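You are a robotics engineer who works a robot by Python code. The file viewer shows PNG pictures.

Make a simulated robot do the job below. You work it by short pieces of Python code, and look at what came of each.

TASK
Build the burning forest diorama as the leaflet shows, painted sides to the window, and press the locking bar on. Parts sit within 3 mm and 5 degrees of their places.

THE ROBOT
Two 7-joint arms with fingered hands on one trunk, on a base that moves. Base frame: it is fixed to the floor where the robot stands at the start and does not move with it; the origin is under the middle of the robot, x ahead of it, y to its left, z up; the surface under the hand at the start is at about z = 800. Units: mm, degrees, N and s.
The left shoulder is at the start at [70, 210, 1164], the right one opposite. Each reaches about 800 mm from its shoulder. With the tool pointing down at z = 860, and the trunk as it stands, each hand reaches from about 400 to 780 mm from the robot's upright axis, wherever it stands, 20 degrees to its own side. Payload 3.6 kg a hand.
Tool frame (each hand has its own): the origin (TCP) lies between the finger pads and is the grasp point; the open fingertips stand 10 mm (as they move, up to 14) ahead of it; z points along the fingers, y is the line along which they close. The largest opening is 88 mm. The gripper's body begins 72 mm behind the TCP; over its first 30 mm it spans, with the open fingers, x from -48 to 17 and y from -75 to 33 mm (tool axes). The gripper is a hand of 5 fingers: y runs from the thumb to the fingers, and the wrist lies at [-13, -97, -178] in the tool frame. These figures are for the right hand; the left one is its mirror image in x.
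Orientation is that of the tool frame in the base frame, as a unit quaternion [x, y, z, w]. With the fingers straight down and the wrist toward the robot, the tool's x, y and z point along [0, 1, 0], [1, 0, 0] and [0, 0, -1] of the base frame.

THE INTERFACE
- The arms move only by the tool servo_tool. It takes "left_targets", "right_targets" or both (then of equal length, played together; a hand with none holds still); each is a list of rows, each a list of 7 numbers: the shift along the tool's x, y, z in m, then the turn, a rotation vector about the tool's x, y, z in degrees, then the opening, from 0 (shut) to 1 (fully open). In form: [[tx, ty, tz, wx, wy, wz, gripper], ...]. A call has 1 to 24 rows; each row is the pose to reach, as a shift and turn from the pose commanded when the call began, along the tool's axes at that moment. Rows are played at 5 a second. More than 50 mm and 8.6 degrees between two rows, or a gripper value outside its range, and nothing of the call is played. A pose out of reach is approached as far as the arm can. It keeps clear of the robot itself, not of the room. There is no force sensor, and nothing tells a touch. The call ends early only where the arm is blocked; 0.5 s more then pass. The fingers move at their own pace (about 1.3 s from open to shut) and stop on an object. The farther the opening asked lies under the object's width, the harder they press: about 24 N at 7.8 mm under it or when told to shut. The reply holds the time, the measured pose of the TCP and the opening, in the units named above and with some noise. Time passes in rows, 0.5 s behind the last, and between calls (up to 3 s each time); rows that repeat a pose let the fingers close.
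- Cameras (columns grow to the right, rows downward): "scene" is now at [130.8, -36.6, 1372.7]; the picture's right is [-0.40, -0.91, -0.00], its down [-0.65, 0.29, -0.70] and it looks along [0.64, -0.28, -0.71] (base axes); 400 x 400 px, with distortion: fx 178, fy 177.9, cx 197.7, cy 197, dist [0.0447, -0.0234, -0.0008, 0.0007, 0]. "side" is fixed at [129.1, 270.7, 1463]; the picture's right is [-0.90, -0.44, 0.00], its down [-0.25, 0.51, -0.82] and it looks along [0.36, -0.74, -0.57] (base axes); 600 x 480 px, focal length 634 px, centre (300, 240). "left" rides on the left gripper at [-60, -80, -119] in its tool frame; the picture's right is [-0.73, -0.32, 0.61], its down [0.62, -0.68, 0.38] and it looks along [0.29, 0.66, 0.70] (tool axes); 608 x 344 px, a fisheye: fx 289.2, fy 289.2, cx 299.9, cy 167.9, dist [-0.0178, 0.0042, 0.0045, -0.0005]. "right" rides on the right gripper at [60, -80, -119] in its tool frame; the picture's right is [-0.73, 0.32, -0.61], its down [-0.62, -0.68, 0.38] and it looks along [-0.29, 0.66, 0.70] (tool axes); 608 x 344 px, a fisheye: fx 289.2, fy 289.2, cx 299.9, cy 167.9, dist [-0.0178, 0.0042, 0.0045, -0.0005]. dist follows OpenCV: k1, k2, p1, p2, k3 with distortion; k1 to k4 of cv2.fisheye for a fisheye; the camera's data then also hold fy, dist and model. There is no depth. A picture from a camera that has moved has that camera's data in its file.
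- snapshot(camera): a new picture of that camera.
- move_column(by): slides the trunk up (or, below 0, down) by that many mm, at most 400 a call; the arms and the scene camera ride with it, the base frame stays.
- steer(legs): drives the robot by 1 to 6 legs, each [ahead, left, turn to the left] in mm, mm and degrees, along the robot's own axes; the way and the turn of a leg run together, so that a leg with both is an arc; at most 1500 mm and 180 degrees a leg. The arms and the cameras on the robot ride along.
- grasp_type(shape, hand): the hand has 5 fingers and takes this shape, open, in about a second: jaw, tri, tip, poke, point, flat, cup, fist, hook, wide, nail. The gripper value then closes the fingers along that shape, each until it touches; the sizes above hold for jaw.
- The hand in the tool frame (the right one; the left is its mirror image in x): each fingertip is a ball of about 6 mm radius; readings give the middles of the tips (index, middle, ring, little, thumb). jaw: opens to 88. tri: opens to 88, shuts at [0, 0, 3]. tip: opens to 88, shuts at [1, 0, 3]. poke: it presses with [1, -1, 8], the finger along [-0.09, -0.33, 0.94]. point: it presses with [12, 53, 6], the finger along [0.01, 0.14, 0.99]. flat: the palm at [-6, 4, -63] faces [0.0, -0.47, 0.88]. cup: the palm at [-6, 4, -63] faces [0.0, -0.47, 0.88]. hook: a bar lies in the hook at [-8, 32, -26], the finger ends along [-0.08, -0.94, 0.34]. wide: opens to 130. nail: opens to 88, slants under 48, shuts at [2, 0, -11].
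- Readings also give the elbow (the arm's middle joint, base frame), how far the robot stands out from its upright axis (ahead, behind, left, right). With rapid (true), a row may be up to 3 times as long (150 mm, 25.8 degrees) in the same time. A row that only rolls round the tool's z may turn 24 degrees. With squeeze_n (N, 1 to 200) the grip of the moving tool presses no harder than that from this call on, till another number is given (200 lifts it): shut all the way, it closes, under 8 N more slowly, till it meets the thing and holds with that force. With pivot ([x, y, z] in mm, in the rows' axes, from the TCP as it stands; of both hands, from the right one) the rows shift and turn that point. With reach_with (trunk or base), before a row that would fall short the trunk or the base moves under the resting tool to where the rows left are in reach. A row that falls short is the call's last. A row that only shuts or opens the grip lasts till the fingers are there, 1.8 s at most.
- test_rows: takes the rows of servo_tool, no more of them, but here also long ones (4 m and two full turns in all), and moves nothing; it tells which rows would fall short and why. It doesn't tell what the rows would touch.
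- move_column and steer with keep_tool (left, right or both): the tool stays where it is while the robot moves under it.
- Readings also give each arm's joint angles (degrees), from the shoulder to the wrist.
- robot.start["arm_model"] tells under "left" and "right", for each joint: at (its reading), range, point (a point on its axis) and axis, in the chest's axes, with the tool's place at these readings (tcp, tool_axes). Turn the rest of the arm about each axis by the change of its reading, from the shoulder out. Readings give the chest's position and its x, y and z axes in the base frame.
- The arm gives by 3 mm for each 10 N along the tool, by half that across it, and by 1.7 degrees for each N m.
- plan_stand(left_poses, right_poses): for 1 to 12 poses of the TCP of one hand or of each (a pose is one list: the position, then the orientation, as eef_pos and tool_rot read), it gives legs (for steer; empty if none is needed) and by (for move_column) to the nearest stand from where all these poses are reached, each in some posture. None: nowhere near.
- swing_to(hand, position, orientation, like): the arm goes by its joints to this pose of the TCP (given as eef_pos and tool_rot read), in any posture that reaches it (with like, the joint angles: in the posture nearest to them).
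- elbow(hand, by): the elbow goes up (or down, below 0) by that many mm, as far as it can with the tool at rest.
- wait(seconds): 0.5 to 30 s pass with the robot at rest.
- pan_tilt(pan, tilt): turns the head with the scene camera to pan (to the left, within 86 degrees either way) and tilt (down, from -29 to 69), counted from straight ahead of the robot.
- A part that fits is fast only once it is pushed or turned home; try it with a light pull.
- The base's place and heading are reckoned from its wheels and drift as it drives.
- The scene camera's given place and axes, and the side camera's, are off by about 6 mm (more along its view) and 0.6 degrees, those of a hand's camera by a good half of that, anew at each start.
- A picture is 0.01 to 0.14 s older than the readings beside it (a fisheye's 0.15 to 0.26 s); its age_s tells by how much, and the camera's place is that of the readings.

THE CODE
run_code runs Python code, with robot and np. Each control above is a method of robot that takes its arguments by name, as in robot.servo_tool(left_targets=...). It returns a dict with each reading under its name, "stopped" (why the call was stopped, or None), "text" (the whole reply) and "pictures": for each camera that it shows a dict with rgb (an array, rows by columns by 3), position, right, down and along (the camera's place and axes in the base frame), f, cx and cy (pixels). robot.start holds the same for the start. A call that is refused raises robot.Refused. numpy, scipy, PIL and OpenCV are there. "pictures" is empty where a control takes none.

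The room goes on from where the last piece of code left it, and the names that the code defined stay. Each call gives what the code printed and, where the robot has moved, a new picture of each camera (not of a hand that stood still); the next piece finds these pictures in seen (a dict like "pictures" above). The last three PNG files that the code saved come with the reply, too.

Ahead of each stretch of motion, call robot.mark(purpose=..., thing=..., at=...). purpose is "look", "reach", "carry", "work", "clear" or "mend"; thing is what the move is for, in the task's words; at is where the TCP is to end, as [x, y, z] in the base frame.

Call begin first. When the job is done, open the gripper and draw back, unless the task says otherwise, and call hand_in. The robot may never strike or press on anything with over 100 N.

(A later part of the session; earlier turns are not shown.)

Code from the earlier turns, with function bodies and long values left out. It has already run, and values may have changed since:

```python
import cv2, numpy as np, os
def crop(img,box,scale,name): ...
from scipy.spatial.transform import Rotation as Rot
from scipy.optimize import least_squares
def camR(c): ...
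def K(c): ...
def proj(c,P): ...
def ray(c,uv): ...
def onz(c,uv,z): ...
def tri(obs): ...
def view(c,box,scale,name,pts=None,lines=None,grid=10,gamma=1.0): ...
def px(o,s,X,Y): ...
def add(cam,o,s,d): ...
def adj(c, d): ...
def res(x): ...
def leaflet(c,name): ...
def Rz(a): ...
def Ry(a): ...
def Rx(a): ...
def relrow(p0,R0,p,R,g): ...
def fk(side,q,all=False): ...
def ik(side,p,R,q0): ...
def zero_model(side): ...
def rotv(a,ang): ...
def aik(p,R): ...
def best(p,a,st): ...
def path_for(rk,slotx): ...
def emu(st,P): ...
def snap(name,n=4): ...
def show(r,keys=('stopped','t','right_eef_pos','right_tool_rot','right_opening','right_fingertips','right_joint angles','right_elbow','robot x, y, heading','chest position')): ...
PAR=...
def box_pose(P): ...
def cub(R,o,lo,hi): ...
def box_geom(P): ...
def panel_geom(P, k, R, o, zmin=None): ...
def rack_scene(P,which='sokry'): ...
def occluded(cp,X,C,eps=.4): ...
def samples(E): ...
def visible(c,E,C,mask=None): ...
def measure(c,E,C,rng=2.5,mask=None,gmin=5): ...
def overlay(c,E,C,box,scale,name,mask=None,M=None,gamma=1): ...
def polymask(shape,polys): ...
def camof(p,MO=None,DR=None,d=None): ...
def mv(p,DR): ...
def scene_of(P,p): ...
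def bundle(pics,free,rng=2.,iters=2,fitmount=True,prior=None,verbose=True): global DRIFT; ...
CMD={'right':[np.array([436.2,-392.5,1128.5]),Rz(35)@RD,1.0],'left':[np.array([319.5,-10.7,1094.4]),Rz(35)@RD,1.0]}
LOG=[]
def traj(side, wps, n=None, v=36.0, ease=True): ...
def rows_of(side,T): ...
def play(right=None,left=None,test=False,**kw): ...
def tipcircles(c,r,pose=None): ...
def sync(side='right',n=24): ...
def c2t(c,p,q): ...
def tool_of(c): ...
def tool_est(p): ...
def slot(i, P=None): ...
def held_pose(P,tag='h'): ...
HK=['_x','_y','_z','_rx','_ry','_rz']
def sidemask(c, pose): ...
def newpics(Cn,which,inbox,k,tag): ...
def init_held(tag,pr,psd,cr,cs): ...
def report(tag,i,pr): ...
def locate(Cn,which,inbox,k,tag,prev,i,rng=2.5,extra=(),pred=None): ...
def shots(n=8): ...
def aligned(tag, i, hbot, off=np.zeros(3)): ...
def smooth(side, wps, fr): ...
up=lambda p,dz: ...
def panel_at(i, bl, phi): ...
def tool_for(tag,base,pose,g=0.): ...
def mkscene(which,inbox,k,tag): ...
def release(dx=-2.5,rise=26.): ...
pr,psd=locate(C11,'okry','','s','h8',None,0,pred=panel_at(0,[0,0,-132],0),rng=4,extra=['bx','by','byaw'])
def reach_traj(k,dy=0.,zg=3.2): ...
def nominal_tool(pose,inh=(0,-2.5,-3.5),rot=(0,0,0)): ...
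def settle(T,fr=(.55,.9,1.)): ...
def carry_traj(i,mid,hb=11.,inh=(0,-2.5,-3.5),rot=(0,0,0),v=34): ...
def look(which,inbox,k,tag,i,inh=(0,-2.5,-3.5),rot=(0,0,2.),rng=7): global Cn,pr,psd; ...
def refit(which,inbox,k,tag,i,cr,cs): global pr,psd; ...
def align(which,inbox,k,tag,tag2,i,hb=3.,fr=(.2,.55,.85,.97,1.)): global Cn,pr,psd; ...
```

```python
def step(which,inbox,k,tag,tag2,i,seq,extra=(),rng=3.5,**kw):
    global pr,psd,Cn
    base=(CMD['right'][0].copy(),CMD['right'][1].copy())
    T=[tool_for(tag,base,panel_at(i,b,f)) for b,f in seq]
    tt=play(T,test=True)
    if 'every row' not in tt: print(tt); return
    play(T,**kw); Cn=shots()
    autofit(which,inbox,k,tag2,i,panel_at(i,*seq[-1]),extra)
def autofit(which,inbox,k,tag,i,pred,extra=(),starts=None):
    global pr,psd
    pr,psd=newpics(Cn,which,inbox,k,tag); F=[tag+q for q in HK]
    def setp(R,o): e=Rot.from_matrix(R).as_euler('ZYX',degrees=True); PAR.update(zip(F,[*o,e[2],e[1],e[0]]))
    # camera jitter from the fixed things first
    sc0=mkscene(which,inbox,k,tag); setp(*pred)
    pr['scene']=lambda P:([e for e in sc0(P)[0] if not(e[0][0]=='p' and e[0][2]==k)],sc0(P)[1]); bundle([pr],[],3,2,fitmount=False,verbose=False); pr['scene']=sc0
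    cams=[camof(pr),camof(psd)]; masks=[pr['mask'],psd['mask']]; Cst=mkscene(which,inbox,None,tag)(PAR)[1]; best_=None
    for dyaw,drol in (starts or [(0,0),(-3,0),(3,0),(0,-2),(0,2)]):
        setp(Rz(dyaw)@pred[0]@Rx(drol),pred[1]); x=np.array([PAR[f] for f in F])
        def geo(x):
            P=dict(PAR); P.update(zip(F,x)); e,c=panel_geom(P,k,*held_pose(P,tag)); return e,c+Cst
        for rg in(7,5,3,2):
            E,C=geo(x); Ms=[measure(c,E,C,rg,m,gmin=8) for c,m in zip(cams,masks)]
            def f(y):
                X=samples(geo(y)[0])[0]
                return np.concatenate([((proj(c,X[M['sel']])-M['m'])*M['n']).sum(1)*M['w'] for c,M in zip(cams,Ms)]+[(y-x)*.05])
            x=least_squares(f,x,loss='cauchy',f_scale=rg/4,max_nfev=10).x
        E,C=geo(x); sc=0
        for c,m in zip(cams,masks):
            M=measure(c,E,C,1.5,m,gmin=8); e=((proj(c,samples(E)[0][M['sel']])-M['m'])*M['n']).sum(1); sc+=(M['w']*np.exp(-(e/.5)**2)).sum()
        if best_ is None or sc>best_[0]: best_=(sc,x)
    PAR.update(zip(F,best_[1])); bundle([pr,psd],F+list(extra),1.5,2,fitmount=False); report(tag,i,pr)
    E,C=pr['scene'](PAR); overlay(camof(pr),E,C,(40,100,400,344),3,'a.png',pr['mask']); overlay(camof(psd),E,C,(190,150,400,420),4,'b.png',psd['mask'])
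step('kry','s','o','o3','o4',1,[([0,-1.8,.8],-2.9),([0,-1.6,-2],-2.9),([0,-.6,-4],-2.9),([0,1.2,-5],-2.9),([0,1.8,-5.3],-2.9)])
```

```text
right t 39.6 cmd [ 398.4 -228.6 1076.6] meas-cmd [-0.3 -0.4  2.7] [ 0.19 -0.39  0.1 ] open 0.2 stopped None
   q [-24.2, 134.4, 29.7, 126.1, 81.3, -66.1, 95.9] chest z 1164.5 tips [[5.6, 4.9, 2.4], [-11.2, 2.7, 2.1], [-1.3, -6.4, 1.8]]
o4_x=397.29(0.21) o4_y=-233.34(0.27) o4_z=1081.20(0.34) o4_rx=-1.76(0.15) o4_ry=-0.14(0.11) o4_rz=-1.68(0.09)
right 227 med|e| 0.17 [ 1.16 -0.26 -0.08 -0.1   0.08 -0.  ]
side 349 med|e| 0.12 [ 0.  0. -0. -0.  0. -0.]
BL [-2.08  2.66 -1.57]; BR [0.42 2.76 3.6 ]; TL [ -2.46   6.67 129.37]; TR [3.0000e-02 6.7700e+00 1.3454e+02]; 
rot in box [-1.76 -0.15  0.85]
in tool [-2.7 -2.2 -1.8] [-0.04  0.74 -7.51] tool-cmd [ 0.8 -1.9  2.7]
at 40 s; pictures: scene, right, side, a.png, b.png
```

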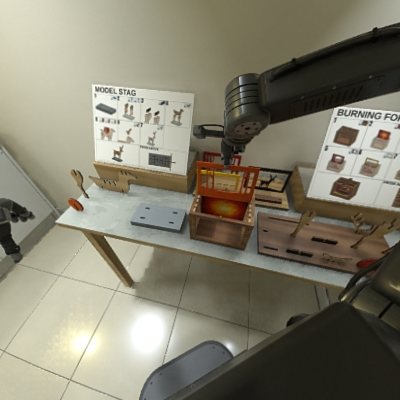

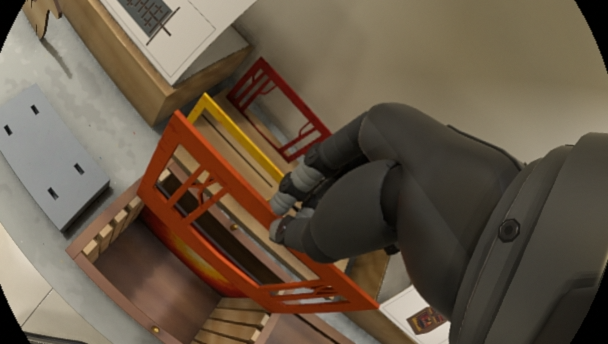

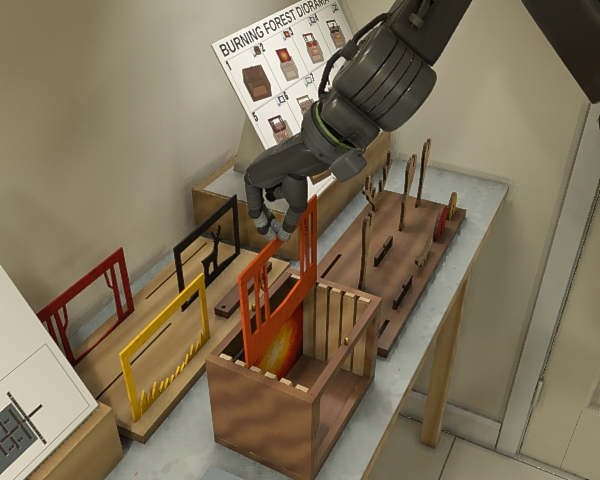

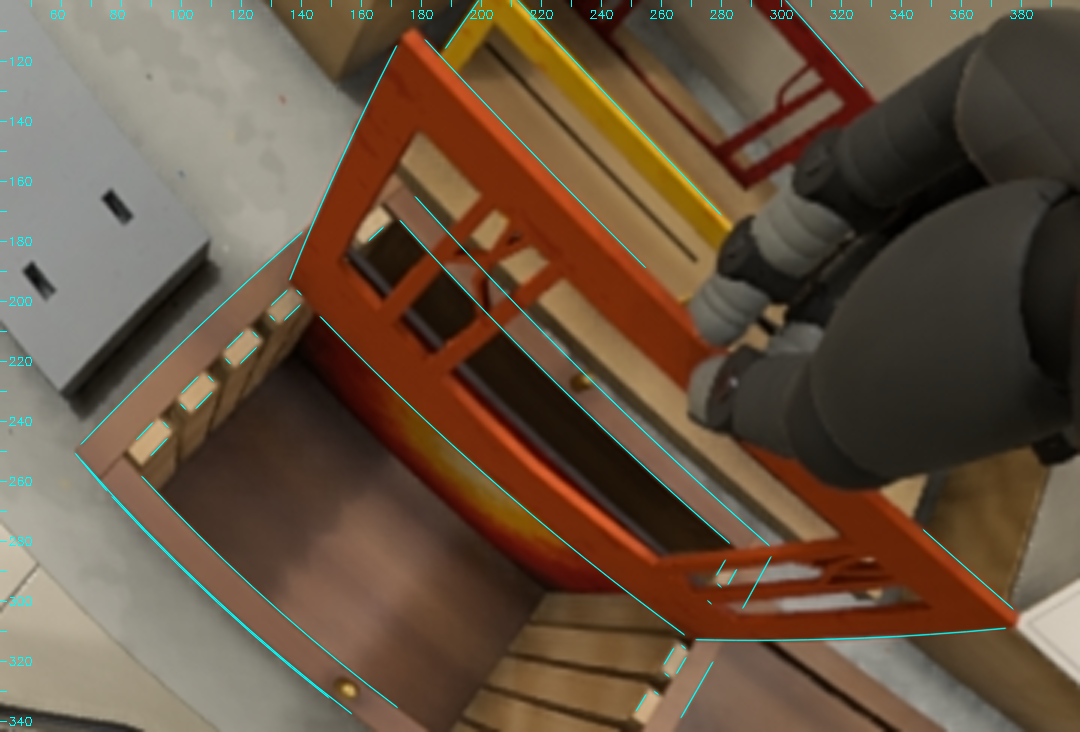

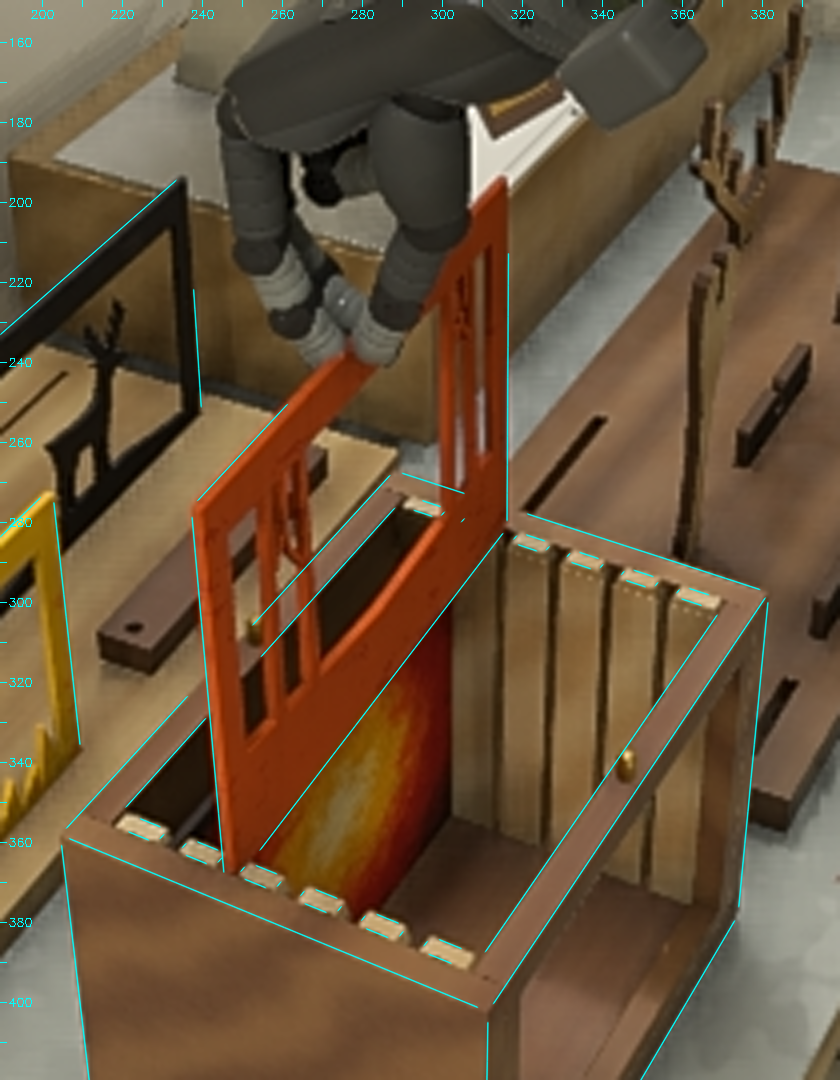

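```python
view(Cn['right'],(115,170,165,220),20,'a.png',gamma=.8); view(Cn['side'],(225,345,270,385),22,'b.png',gamma=.8); view(Cn['right'],(250,290,300,335),20,'c.png',gamma=.8)
```

```text
at 40 s; pictures: a.png, b.png, c.png
```

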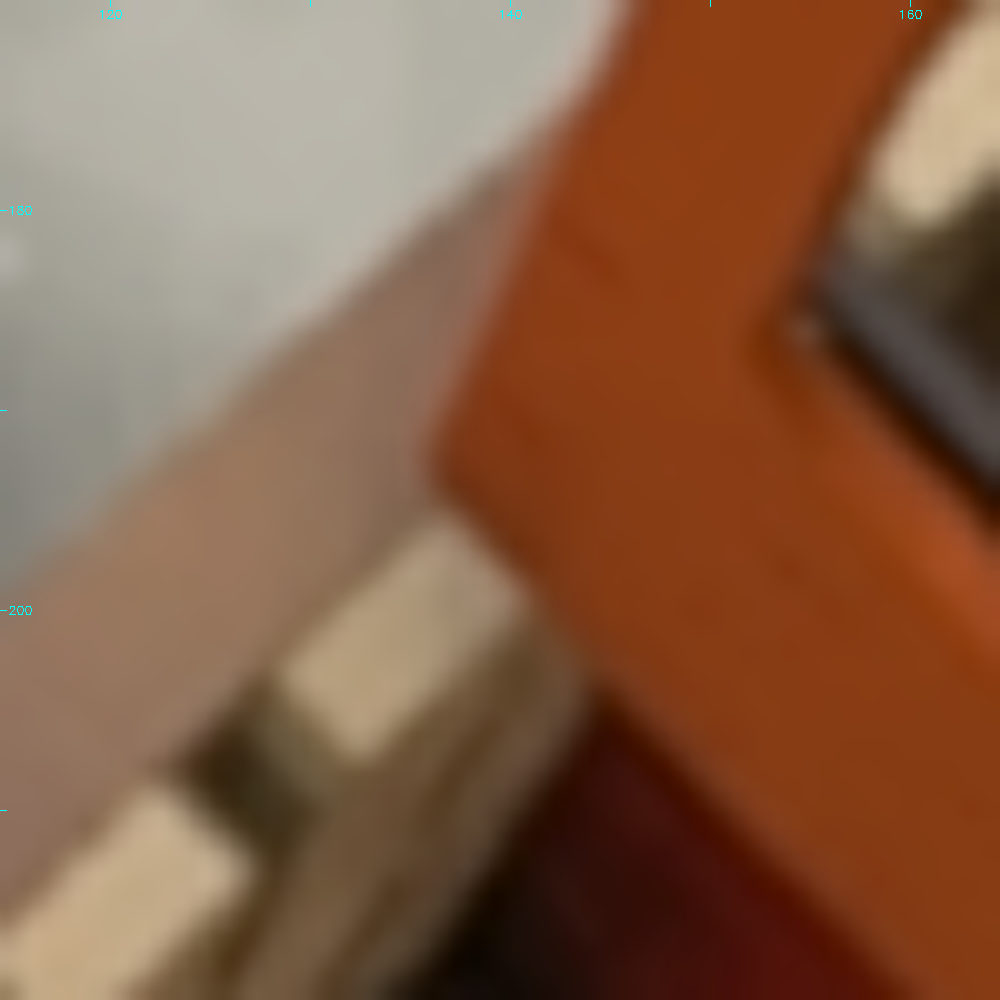

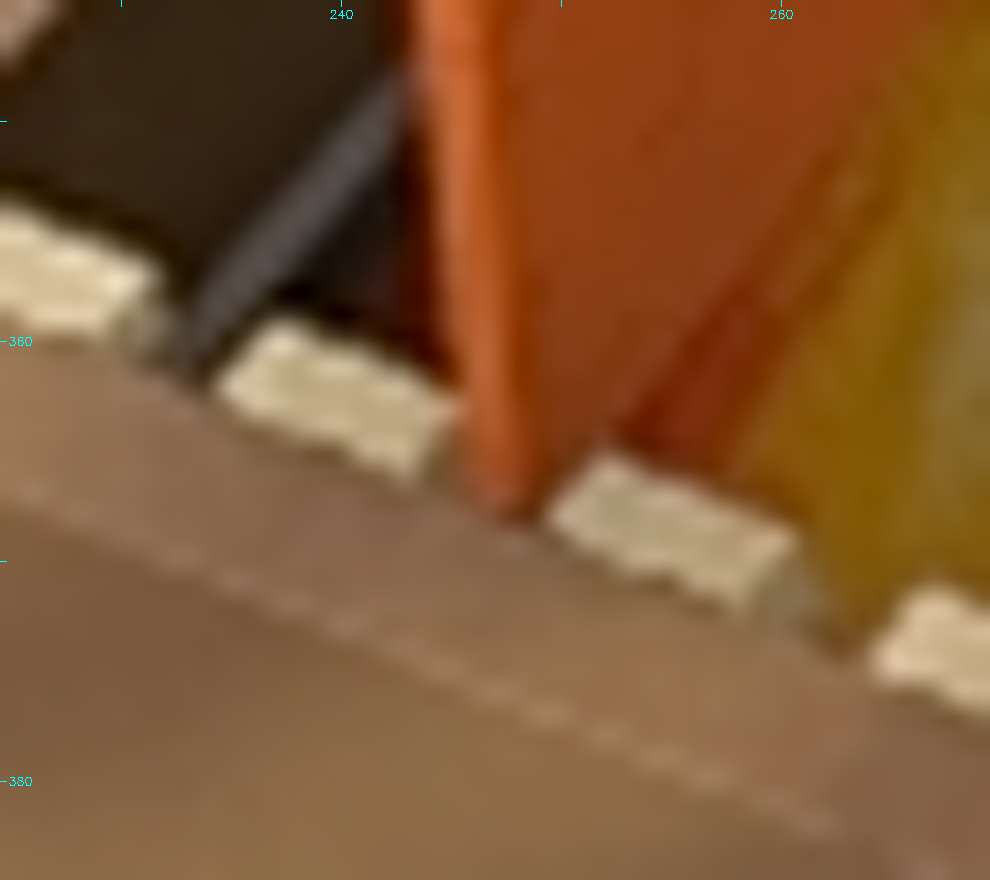

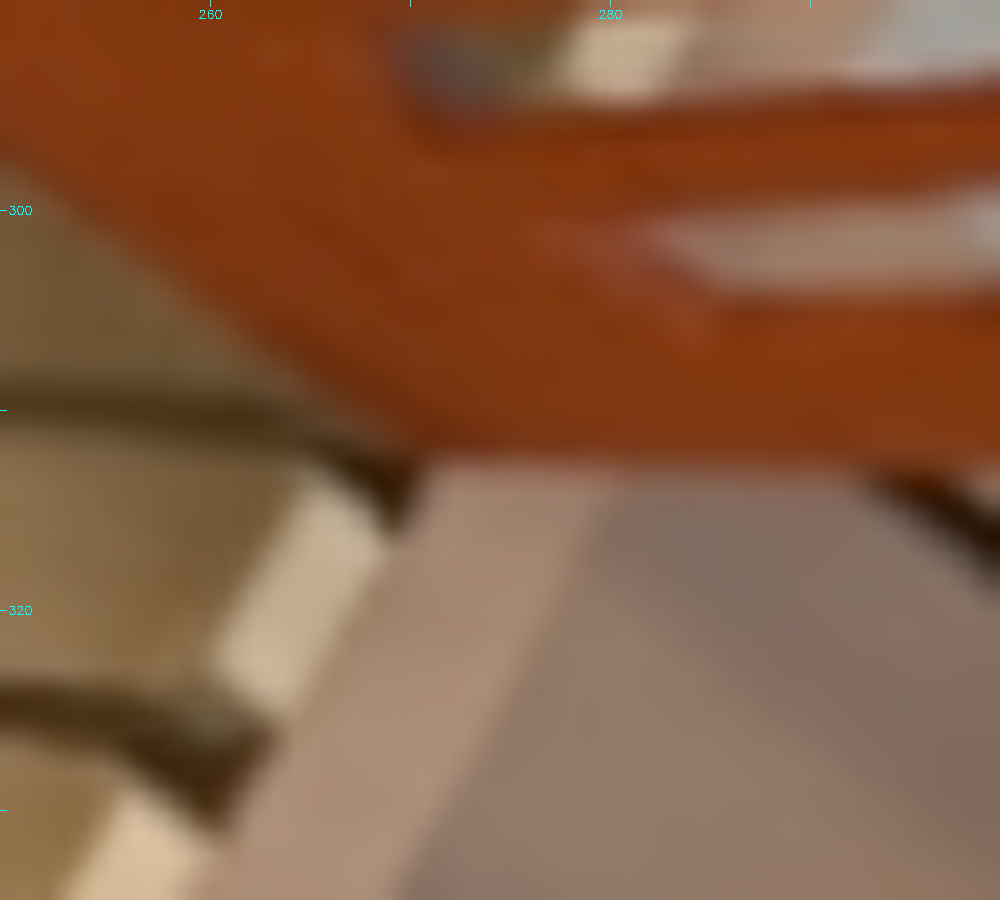

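```python
PAR['PH']=130.
robot.mark(purpose='mend',thing='orange tree panel',at=[float(a) for a in CMD['right'][0]+[1,-3.5,7.5]])
p0,R0,_=CMD['right']; ex,ey=box_pose(PAR)[0][:,0],box_pose(PAR)[0][:,1]
pe=p0+ex*1.0-ey*3.8+[0,0,7.5]
play([(p0+[0,0,4]-ey*1.2,R0,0.),(pe-[0,0,.7],R0,0.),(pe,R0,0.)]); Cn=shots()
autofit('kry','s','o','o5',1,panel_at(1,[0,-1.5,2.5],-2.6))
```

```text
right t 40.7 cmd [ 399.2 -232.5 1084.1] meas-cmd [-0.3  0.6  0.9] [ 0.1  -0.15  0.26] open 0.1 stopped None
   q [-22.9, 133.7, 29.5, 126.0, 82.1, -66.5, 94.5] chest z 1164.7 tips [[6.1, 4.7, 2.0], [-7.5, 3.7, 2.8], [-2.3, -6.3, 2.5]]
o5_x=396.06(0.53) o5_y=-230.28(0.46) o5_z=1082.72(0.77) o5_rx=0.40(0.29) o5_ry=-1.16(0.25) o5_rz=-3.56(0.23)
right 204 med|e| 0.15 [-0.3   0.33  0.62 -0.14 -0.   -0.01]
side 327 med|e| 0.11 [ 0.  0. -0. -0.  0. -0.]
BL [ 1.58 10.56  4.09]; BR [-1.44 10.59  2.92]; TL [ -1.07   9.71 134.06]; TR [ -4.08   9.74 132.89]; 
rot in box [ 0.38 -1.16 -1.03]
in tool [ 3.1 -3.2  2.4] [ 2.01 -0.41 -9.44] tool-cmd [ 0.3 -0.5  1.2]
at 41 s; pictures: scene, right, side, a.png, b.png
```

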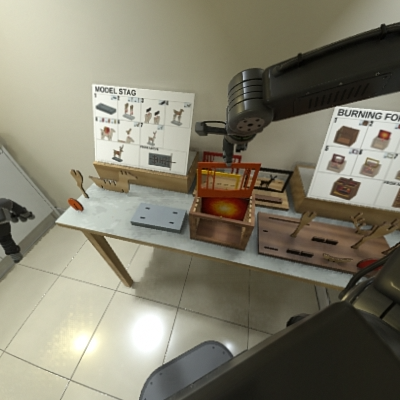

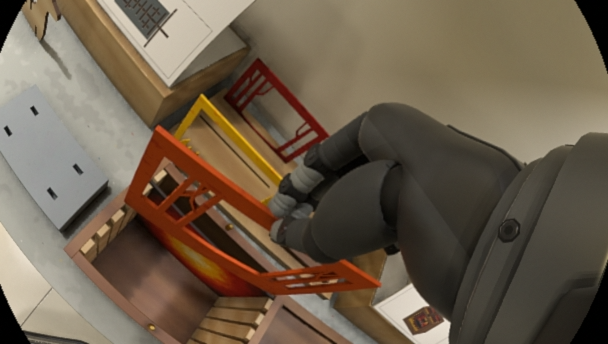

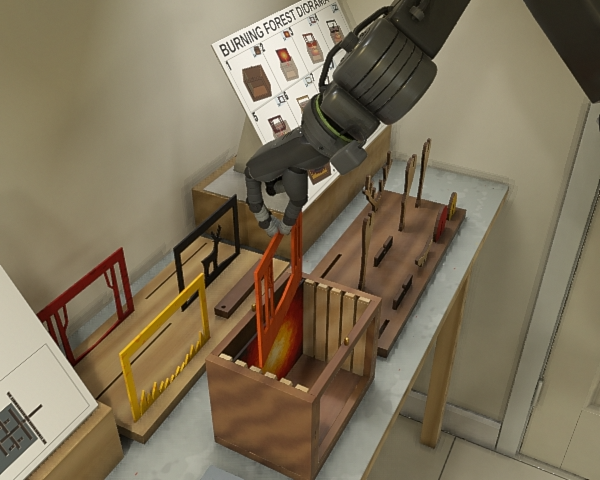

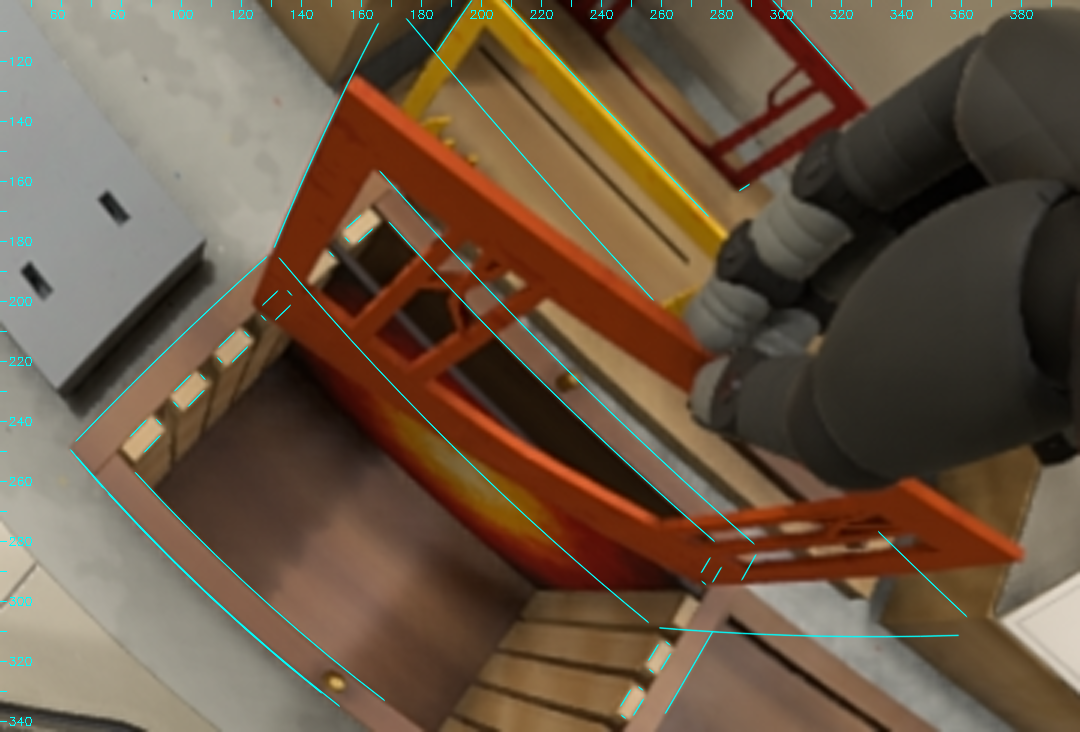

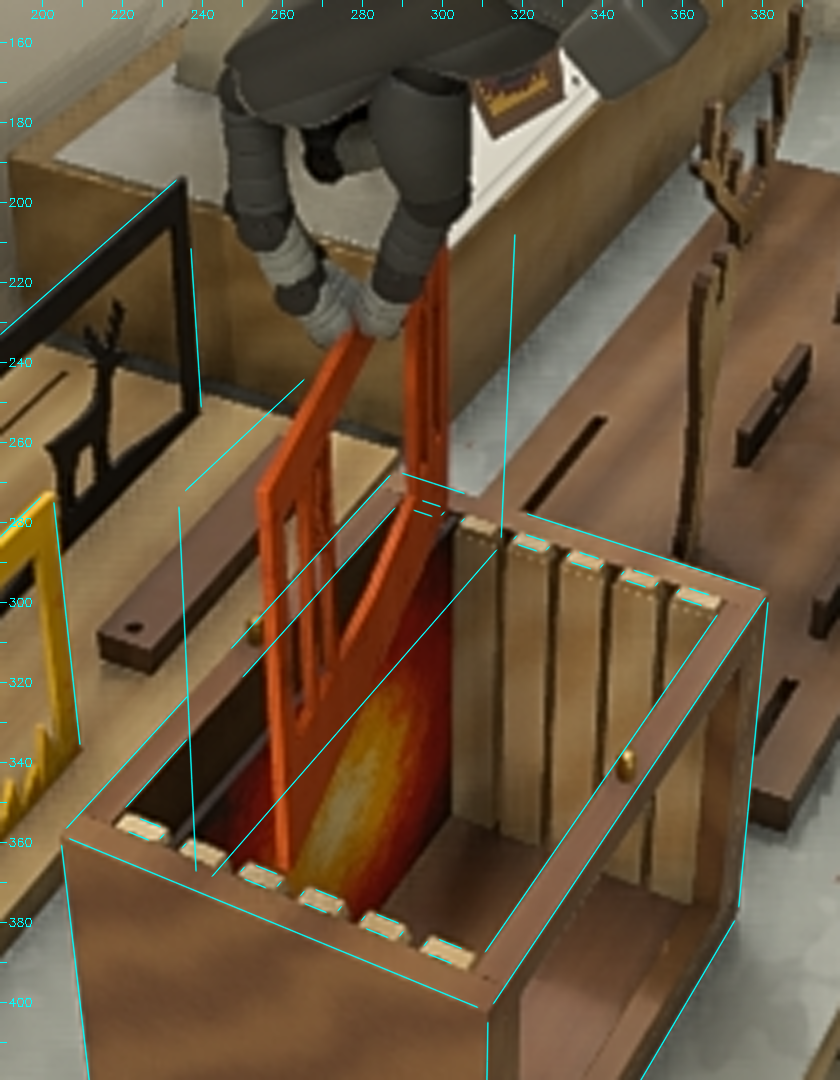

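```python
refit('kry','s','o','o5',1,dict(TL=(348,80),BL=(255,303),BR=(712,586),TR=(1020,560)),dict(TL=(268,490),BL=(289,868),BR=(448,515)))
view(Cn['right'],(240,160,340,270),9,'c.png')
for L in LOG: print(L[4]['t'],L[4]['right_opening'],L[4]['right_fingertips'])
print(LOG[-1][4]['text'])
```

```text
[ 3.9880e+02 -2.3550e+02  1.0882e+03 -0.0000e+00 -6.0000e-01  9.8000e+00] [-0.   1.4 -1.1  1.1 -3.1  0.1  2.  -0.2 -1.3 -0.5 -3.   1.5 -0.  -2.9]
o5_x=398.12(0.25) o5_y=-236.61(0.31) o5_z=1087.30(0.49) o5_rx=0.42(0.22) o5_ry=-0.51(0.13) o5_rz=10.23(0.11)
right 230 med|e| 0.18 [-0.32  0.35  0.65 -0.14  0.   -0.02]
side 353 med|e| 0.12 [ 0.  0. -0. -0.  0. -0.]
BL [-17.94   2.58   8.68]; BR [19.3   6.76  7.45]; TL [-18.86   1.4  138.67]; TR [ 18.39   5.58 137.44]; 
rot in box [ 0.47 -0.46 12.77]
in tool [-3.5 -1.8 -2. ] [2.24 0.07 4.36] tool-cmd [ 0.3 -0.5  1.1]
8.0 25.4 [[6.7, 18.9, 2.6], [-7.5, 19.0, 3.9], [-20.4, -6.4, -47.0], [-31.4, -6.9, -52.5], [0.2, -19.1, 3.9]]
10.7 1.9 [[6.2, 4.1, 3.0], [-8.9, 3.4, 3.3], [-21.1, -6.3, -49.3], [-30.1, -7.4, -54.1], [0.2, -6.2, 1.9]]
14.8 0.4 [[7.1, 2.4, 1.0], [-9.7, 2.7, 3.1], [-20.6, -3.4, -55.4], [-31.3, -4.8, -59.2], [-2.6, -7.9, 2.4]]
16.1 0.3 [[7.1, 2.4, 1.0], [-9.7, 2.7, 3.1], [-20.6, -3.4, -55.4], [-31.3, -4.8, -59.2], [-0.3, -7.9, 1.6]]
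17.6 0.3 [[7.3, 2.1, 3.1], [-9.8, 2.9, 1.9], [-20.6, -3.4, -55.4], [-31.3, -4.8, -59.2], [0.5, -7.9, 1.7]]
19.1 0.2 [[7.3, 2.1, 3.1], [-10.1, 3.3, 3.1], [-20.6, -3.4, -55.4], [-31.3, -4.8, -59.2], [0.5, -7.9, 1.7]]
20.3 0.0 [[7.3, 2.1, 3.1], [-10.1, 3.3, 3.1], [-20.6, -3.4, -55.4], [-31.3, -4.8, -59.2], [-0.9, -7.9, 2.1]]
22.8 0.0 [[7.3, 2.1, 3.1], [-10.1, 3.3, 3.1], [-20.6, -3.4, -55.4], [-31.3, -4.8, -59.2], [-0.8, -6.2, 2.4]]
25.1 0.0 [[7.3, 2.1, 3.1], [-10.1, 3.3, 3.1], [-20.6, -3.4, -55.4], [-31.3, -4.8, -59.2], [-0.8, -6.2, 2.4]]
26.9 23.2 [[6.6, 16.2, 3.3], [-7.8, 17.1, 3.2], [-20.3, -4.6, -47.5], [-31.3, -5.8, -54.3], [0.0, -17.5, 2.3]]
31.5 0.4 [[7.0, 4.8, 3.4], [-7.0, 4.2, 3.0], [-21.3, -6.0, -47.1], [-30.6, -6.4, -51.7], [-0.4, -6.8, 1.4]]
35.9 0.2 [[8.1, 5.3, 3.4], [-9.5, 3.3, 2.6], [-21.2, -3.3, -55.0], [-30.0, -4.6, -58.6], [-0.7, -5.9, 2.8]]
37.3 0.7 [[6.6, 5.8, 2.6], [-11.2, 2.7, 2.1], [-21.2, -3.3, -55.0], [-30.0, -4.6, -58.6], [-0.7, -5.9, 2.8]]
38.2 0.2 [[7.0, 5.9, 2.8], [-11.2, 2.7, 2.1], [-21.2, -3.3, -55.0], [-30.0, -4.6, -58.6], [-1.3, -6.4, 1.8]]
39.6 0.2 [[5.6, 4.9, 2.4], [-11.2, 2.7, 2.1], [-21.2, -3.3, -55.0], [-30.0, -4.6, -58.6], [-1.3, -6.4, 1.8]]
40.7 0.1 [[6.1, 4.7, 2.0], [-7.5, 3.7, 2.8], [-21.2, -3.3, -55.0], [-30.0, -4.6, -58.6], [-2.3, -6.3, 2.5]]
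t: 40.7
left_eef_pos: [112.4, 141.5, 1050.3]
left_tool_rot: [0.463, 0.886, -0.001, -0.001]
left_opening: 87.8
left_shape: jaw
left_fingertips: [[-5.9, 49.3, 2.0], [7.9, 50.2, 3.9], [22.1, 50.8, 0.3], [36.7, 47.7, -16.3], [0.0, -50.0, 0.5]]
left_joint angles: [132.1, 60.4, -122.9, 134.0, 71.3, -68.2, 76.5]
left_elbow: [-234.2, 221.2, 1270.9]
right_eef_pos: [398.9, -231.9, 1085.0]
right_tool_rot: [0.669, 0.743, -0.005, 0.014]
right_opening: 0.1
right_shape: tri
right_fingertips: [[6.1, 4.7, 2.0], [-7.5, 3.7, 2.8], [-21.2, -3.3, -55.0], [-30.0, -4.6, -58.6], [-2.3, -6.3, 2.5]]
right_joint angles: [-22.9, 133.7, 29.5, 126.0, 82.1, -66.5, 94.5]
right_elbow: [244.5, -523.2, 1357.8]
right joints allow a turn about the tool's z of: [30.0, -140.0]
trunk travel left (down, up): [-700.0, 240.0]
robot x, y, heading: [-138.8, -279.3, 35.0]
stands out: [514.0, 267.0, 535.0, 499.0]
chest position: [-140.5, -277.5, 1164.7]
chest axes: [[0.8205, 0.5717, -0.0023], [-0.5717, 0.8205, 0.0], [0.0018, 0.0013, 1.0]]
head pan, tilt: [-23.9, 45.5]
at 41 s; pictures: a.png, b.png, c.png
```

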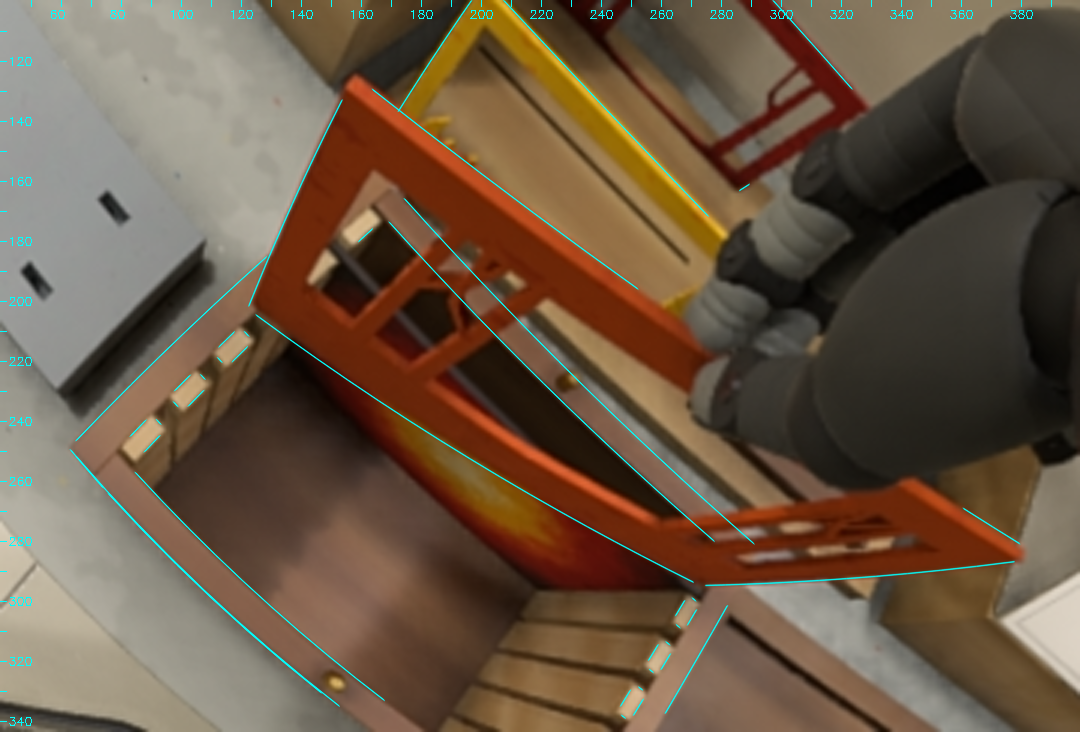

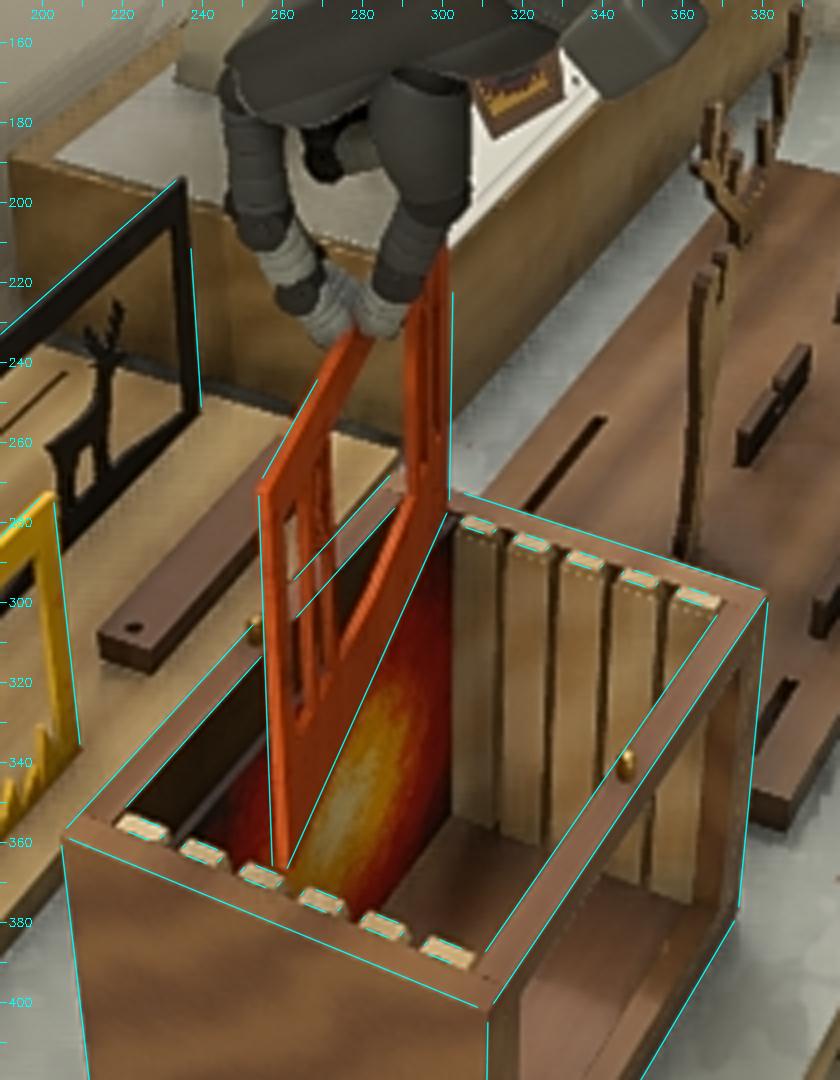

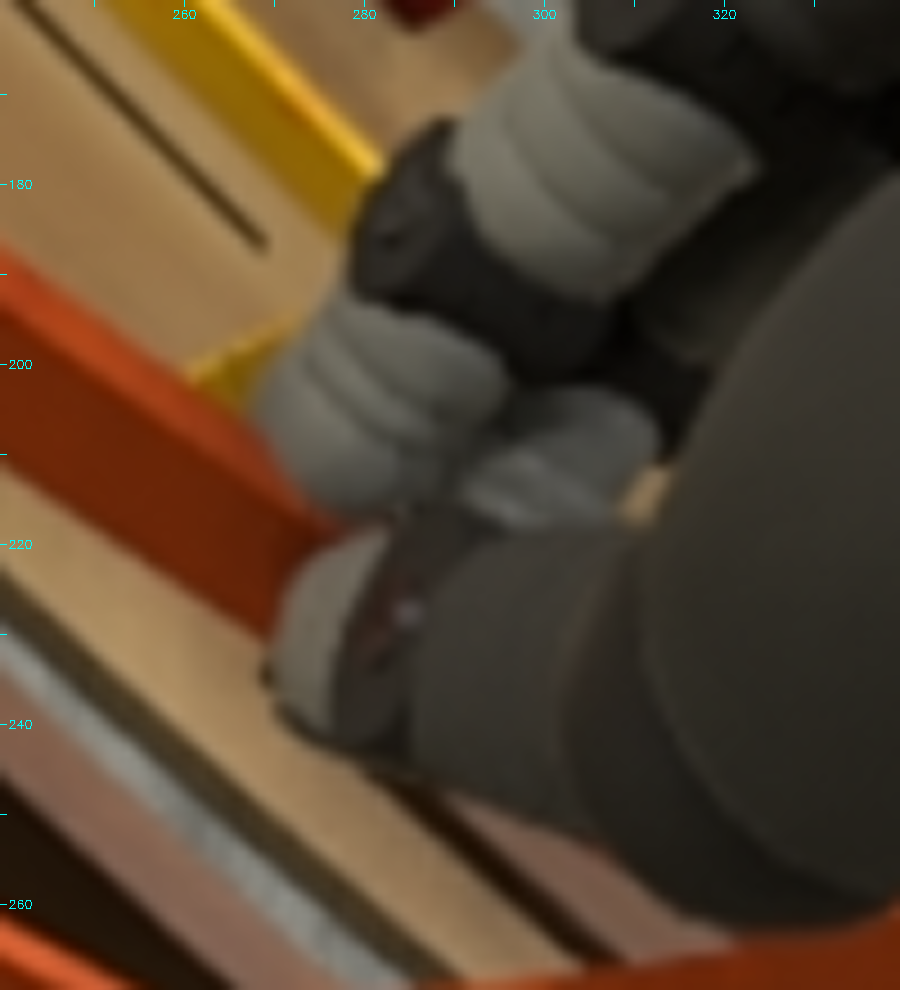

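```python
def align(which,inbox,k,tag,tag2,i,hb=3.,fr=(.2,.55,.85,.97,1.),yb=-2.,**kw):
    global pr,psd,Cn
    base=(CMD['right'][0].copy(),CMD['right'][1].copy())
    pred=panel_at(i,[0,yb,hb],-2.8)
    T=smooth('right',[tool_for(tag,base,pred)],fr)
    tt=play(T,test=True)
    if 'every row' not in tt: print(tt); return
    play(T,**kw); Cn=shots()
    autofit(which,inbox,k,tag2,i,pred,starts=[(0,0),(-3,0),(3,0),(-7,0),(7,0),(-11,0),(11,0)])
align('kry','s','o','o5','o6',1,hb=3.)
```

```text
right t 42.5 cmd [ 400.4 -232.1 1082.8] meas-cmd [-2.1 -0.4  0.1] [ 0.12 -0.15  0.04] open 0.1 stopped None
   q [-26.1, 141.5, 30.8, 122.1, 88.2, -72.9, 104.2] chest z 1164.7 tips [[6.6, 2.4, 2.1], [-5.1, 3.9, 2.8], [-0.8, -6.1, 2.9]]
o6_x=397.96(0.21) o6_y=-234.55(0.25) o6_z=1084.89(0.36) o6_rx=-2.64(0.16) o6_ry=0.14(0.10) o6_rz=-3.16(0.09)
right 266 med|e| 0.14 [ 0.17 -0.3  -0.79 -0.04  0.02  0.03]
side 351 med|e| 0.11 [ 0.  0. -0. -0.  0. -0.]
BL [ 0.05 -0.54  1.9 ]; BR [-1.78 -0.35  9.67]; TL [  0.43   5.45 131.76]; TR [ -1.4    5.64 139.53]; 
rot in box [-2.64  0.15 -0.63]
in tool [-2.  -1.4 -1.1] [2.29 0.18 3.81] tool-cmd [-0.8 -0.8  0.9]
at 43 s; pictures: scene, right, side, a.png, b.png
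```

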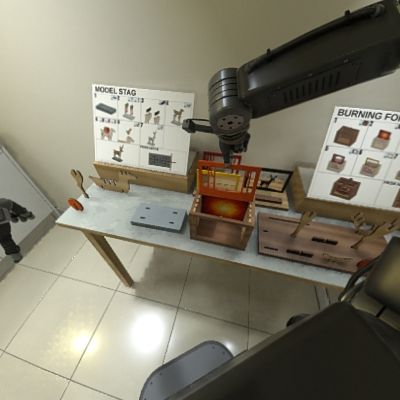

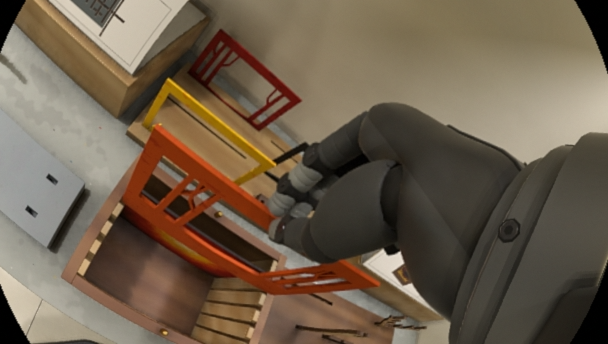

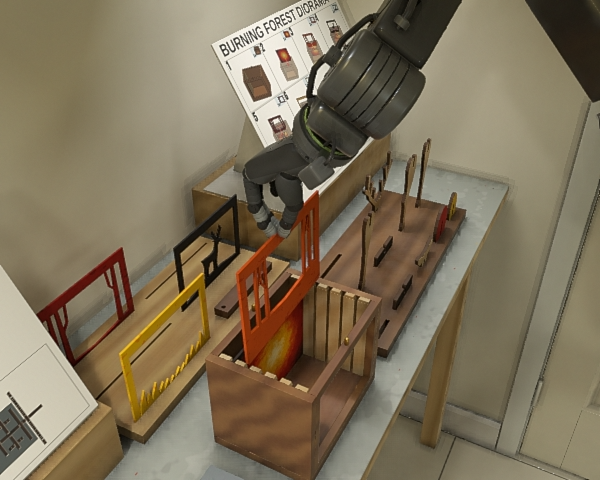

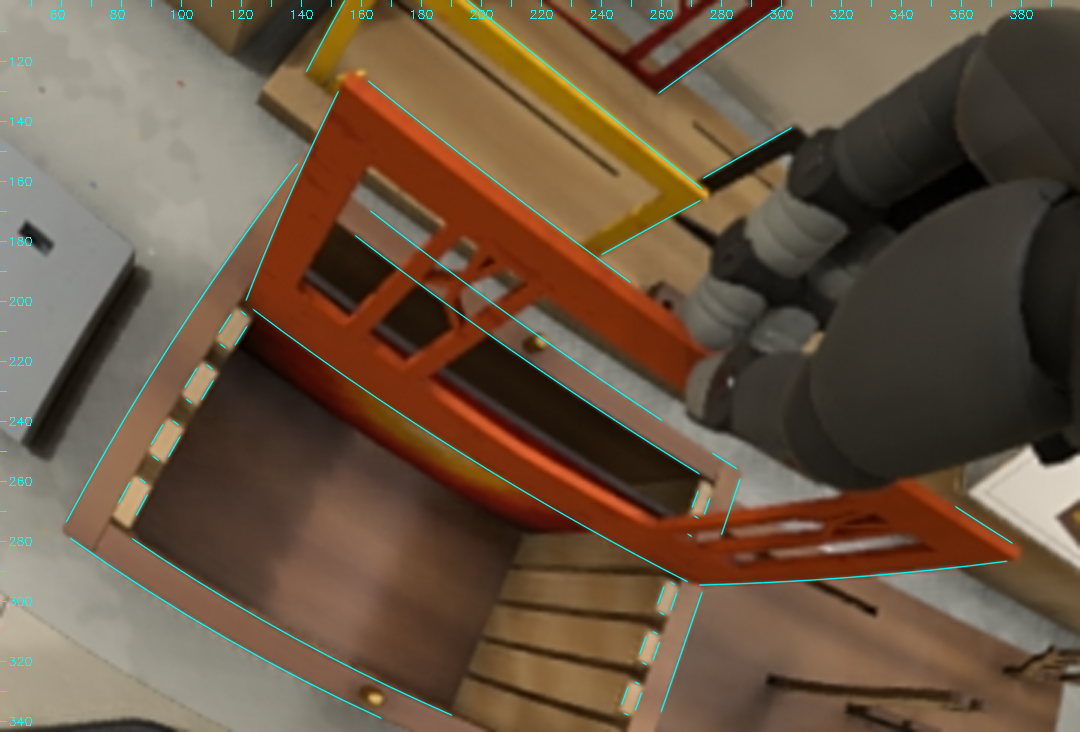

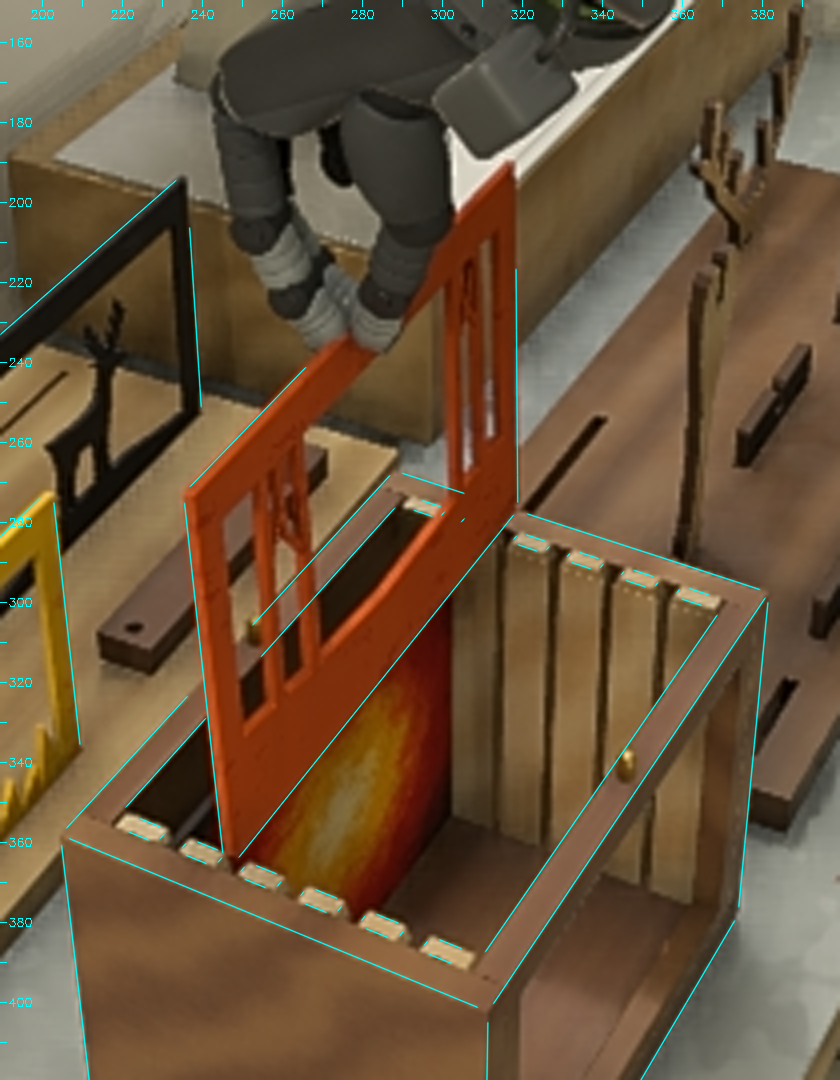

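```python
robot.mark(purpose='carry',thing='orange tree panel',at=[400,-240,950])
step('kry','s','o','o6','o7',1,[([0,-1.7,0],-2.8),([0,-1.6,-3.5],-2.8),([0,.2,-5],-2.8),([0,1.4,-5.5],-2.8)])
```

```text
right t 43.8 cmd [ 400.9 -229.8 1075.6] meas-cmd [-0.5 -0.4  1. ] [ 0.21  0.08 -0.18] open 0.1 stopped None
   q [-27.1, 141.6, 30.6, 122.3, 87.2, -72.1, 104.8] chest z 1164.7 tips [[7.6, 4.7, 2.2], [-5.9, 2.9, 3.0], [-0.2, -7.4, 2.1]]
o7_x=398.08(0.26) o7_y=-233.46(0.25) o7_z=1078.04(0.43) o7_rx=0.02(0.16) o7_ry=0.22(0.12) o7_rz=-5.31(0.11)
right 260 med|e| 0.15 [ 1.42 -0.11  0.26 -0.07  0.19 -0.06]
side 338 med|e| 0.12 [ 0.  0. -0. -0.  0. -0.]
BL [ 3.16  6.6  -1.18]; BR [-5.    6.8  -1.23]; TL [  3.66   6.54 128.82]; TR [ -4.5    6.74 128.77]; 
rot in box [ 0.02  0.22 -2.77]
in tool [-1.7 -1.7 -0.7] [5.05 0.53 1.18] tool-cmd [-0.9 -2.2  1.7]
at 44 s; pictures: scene, right, side, a.png, b.png
```

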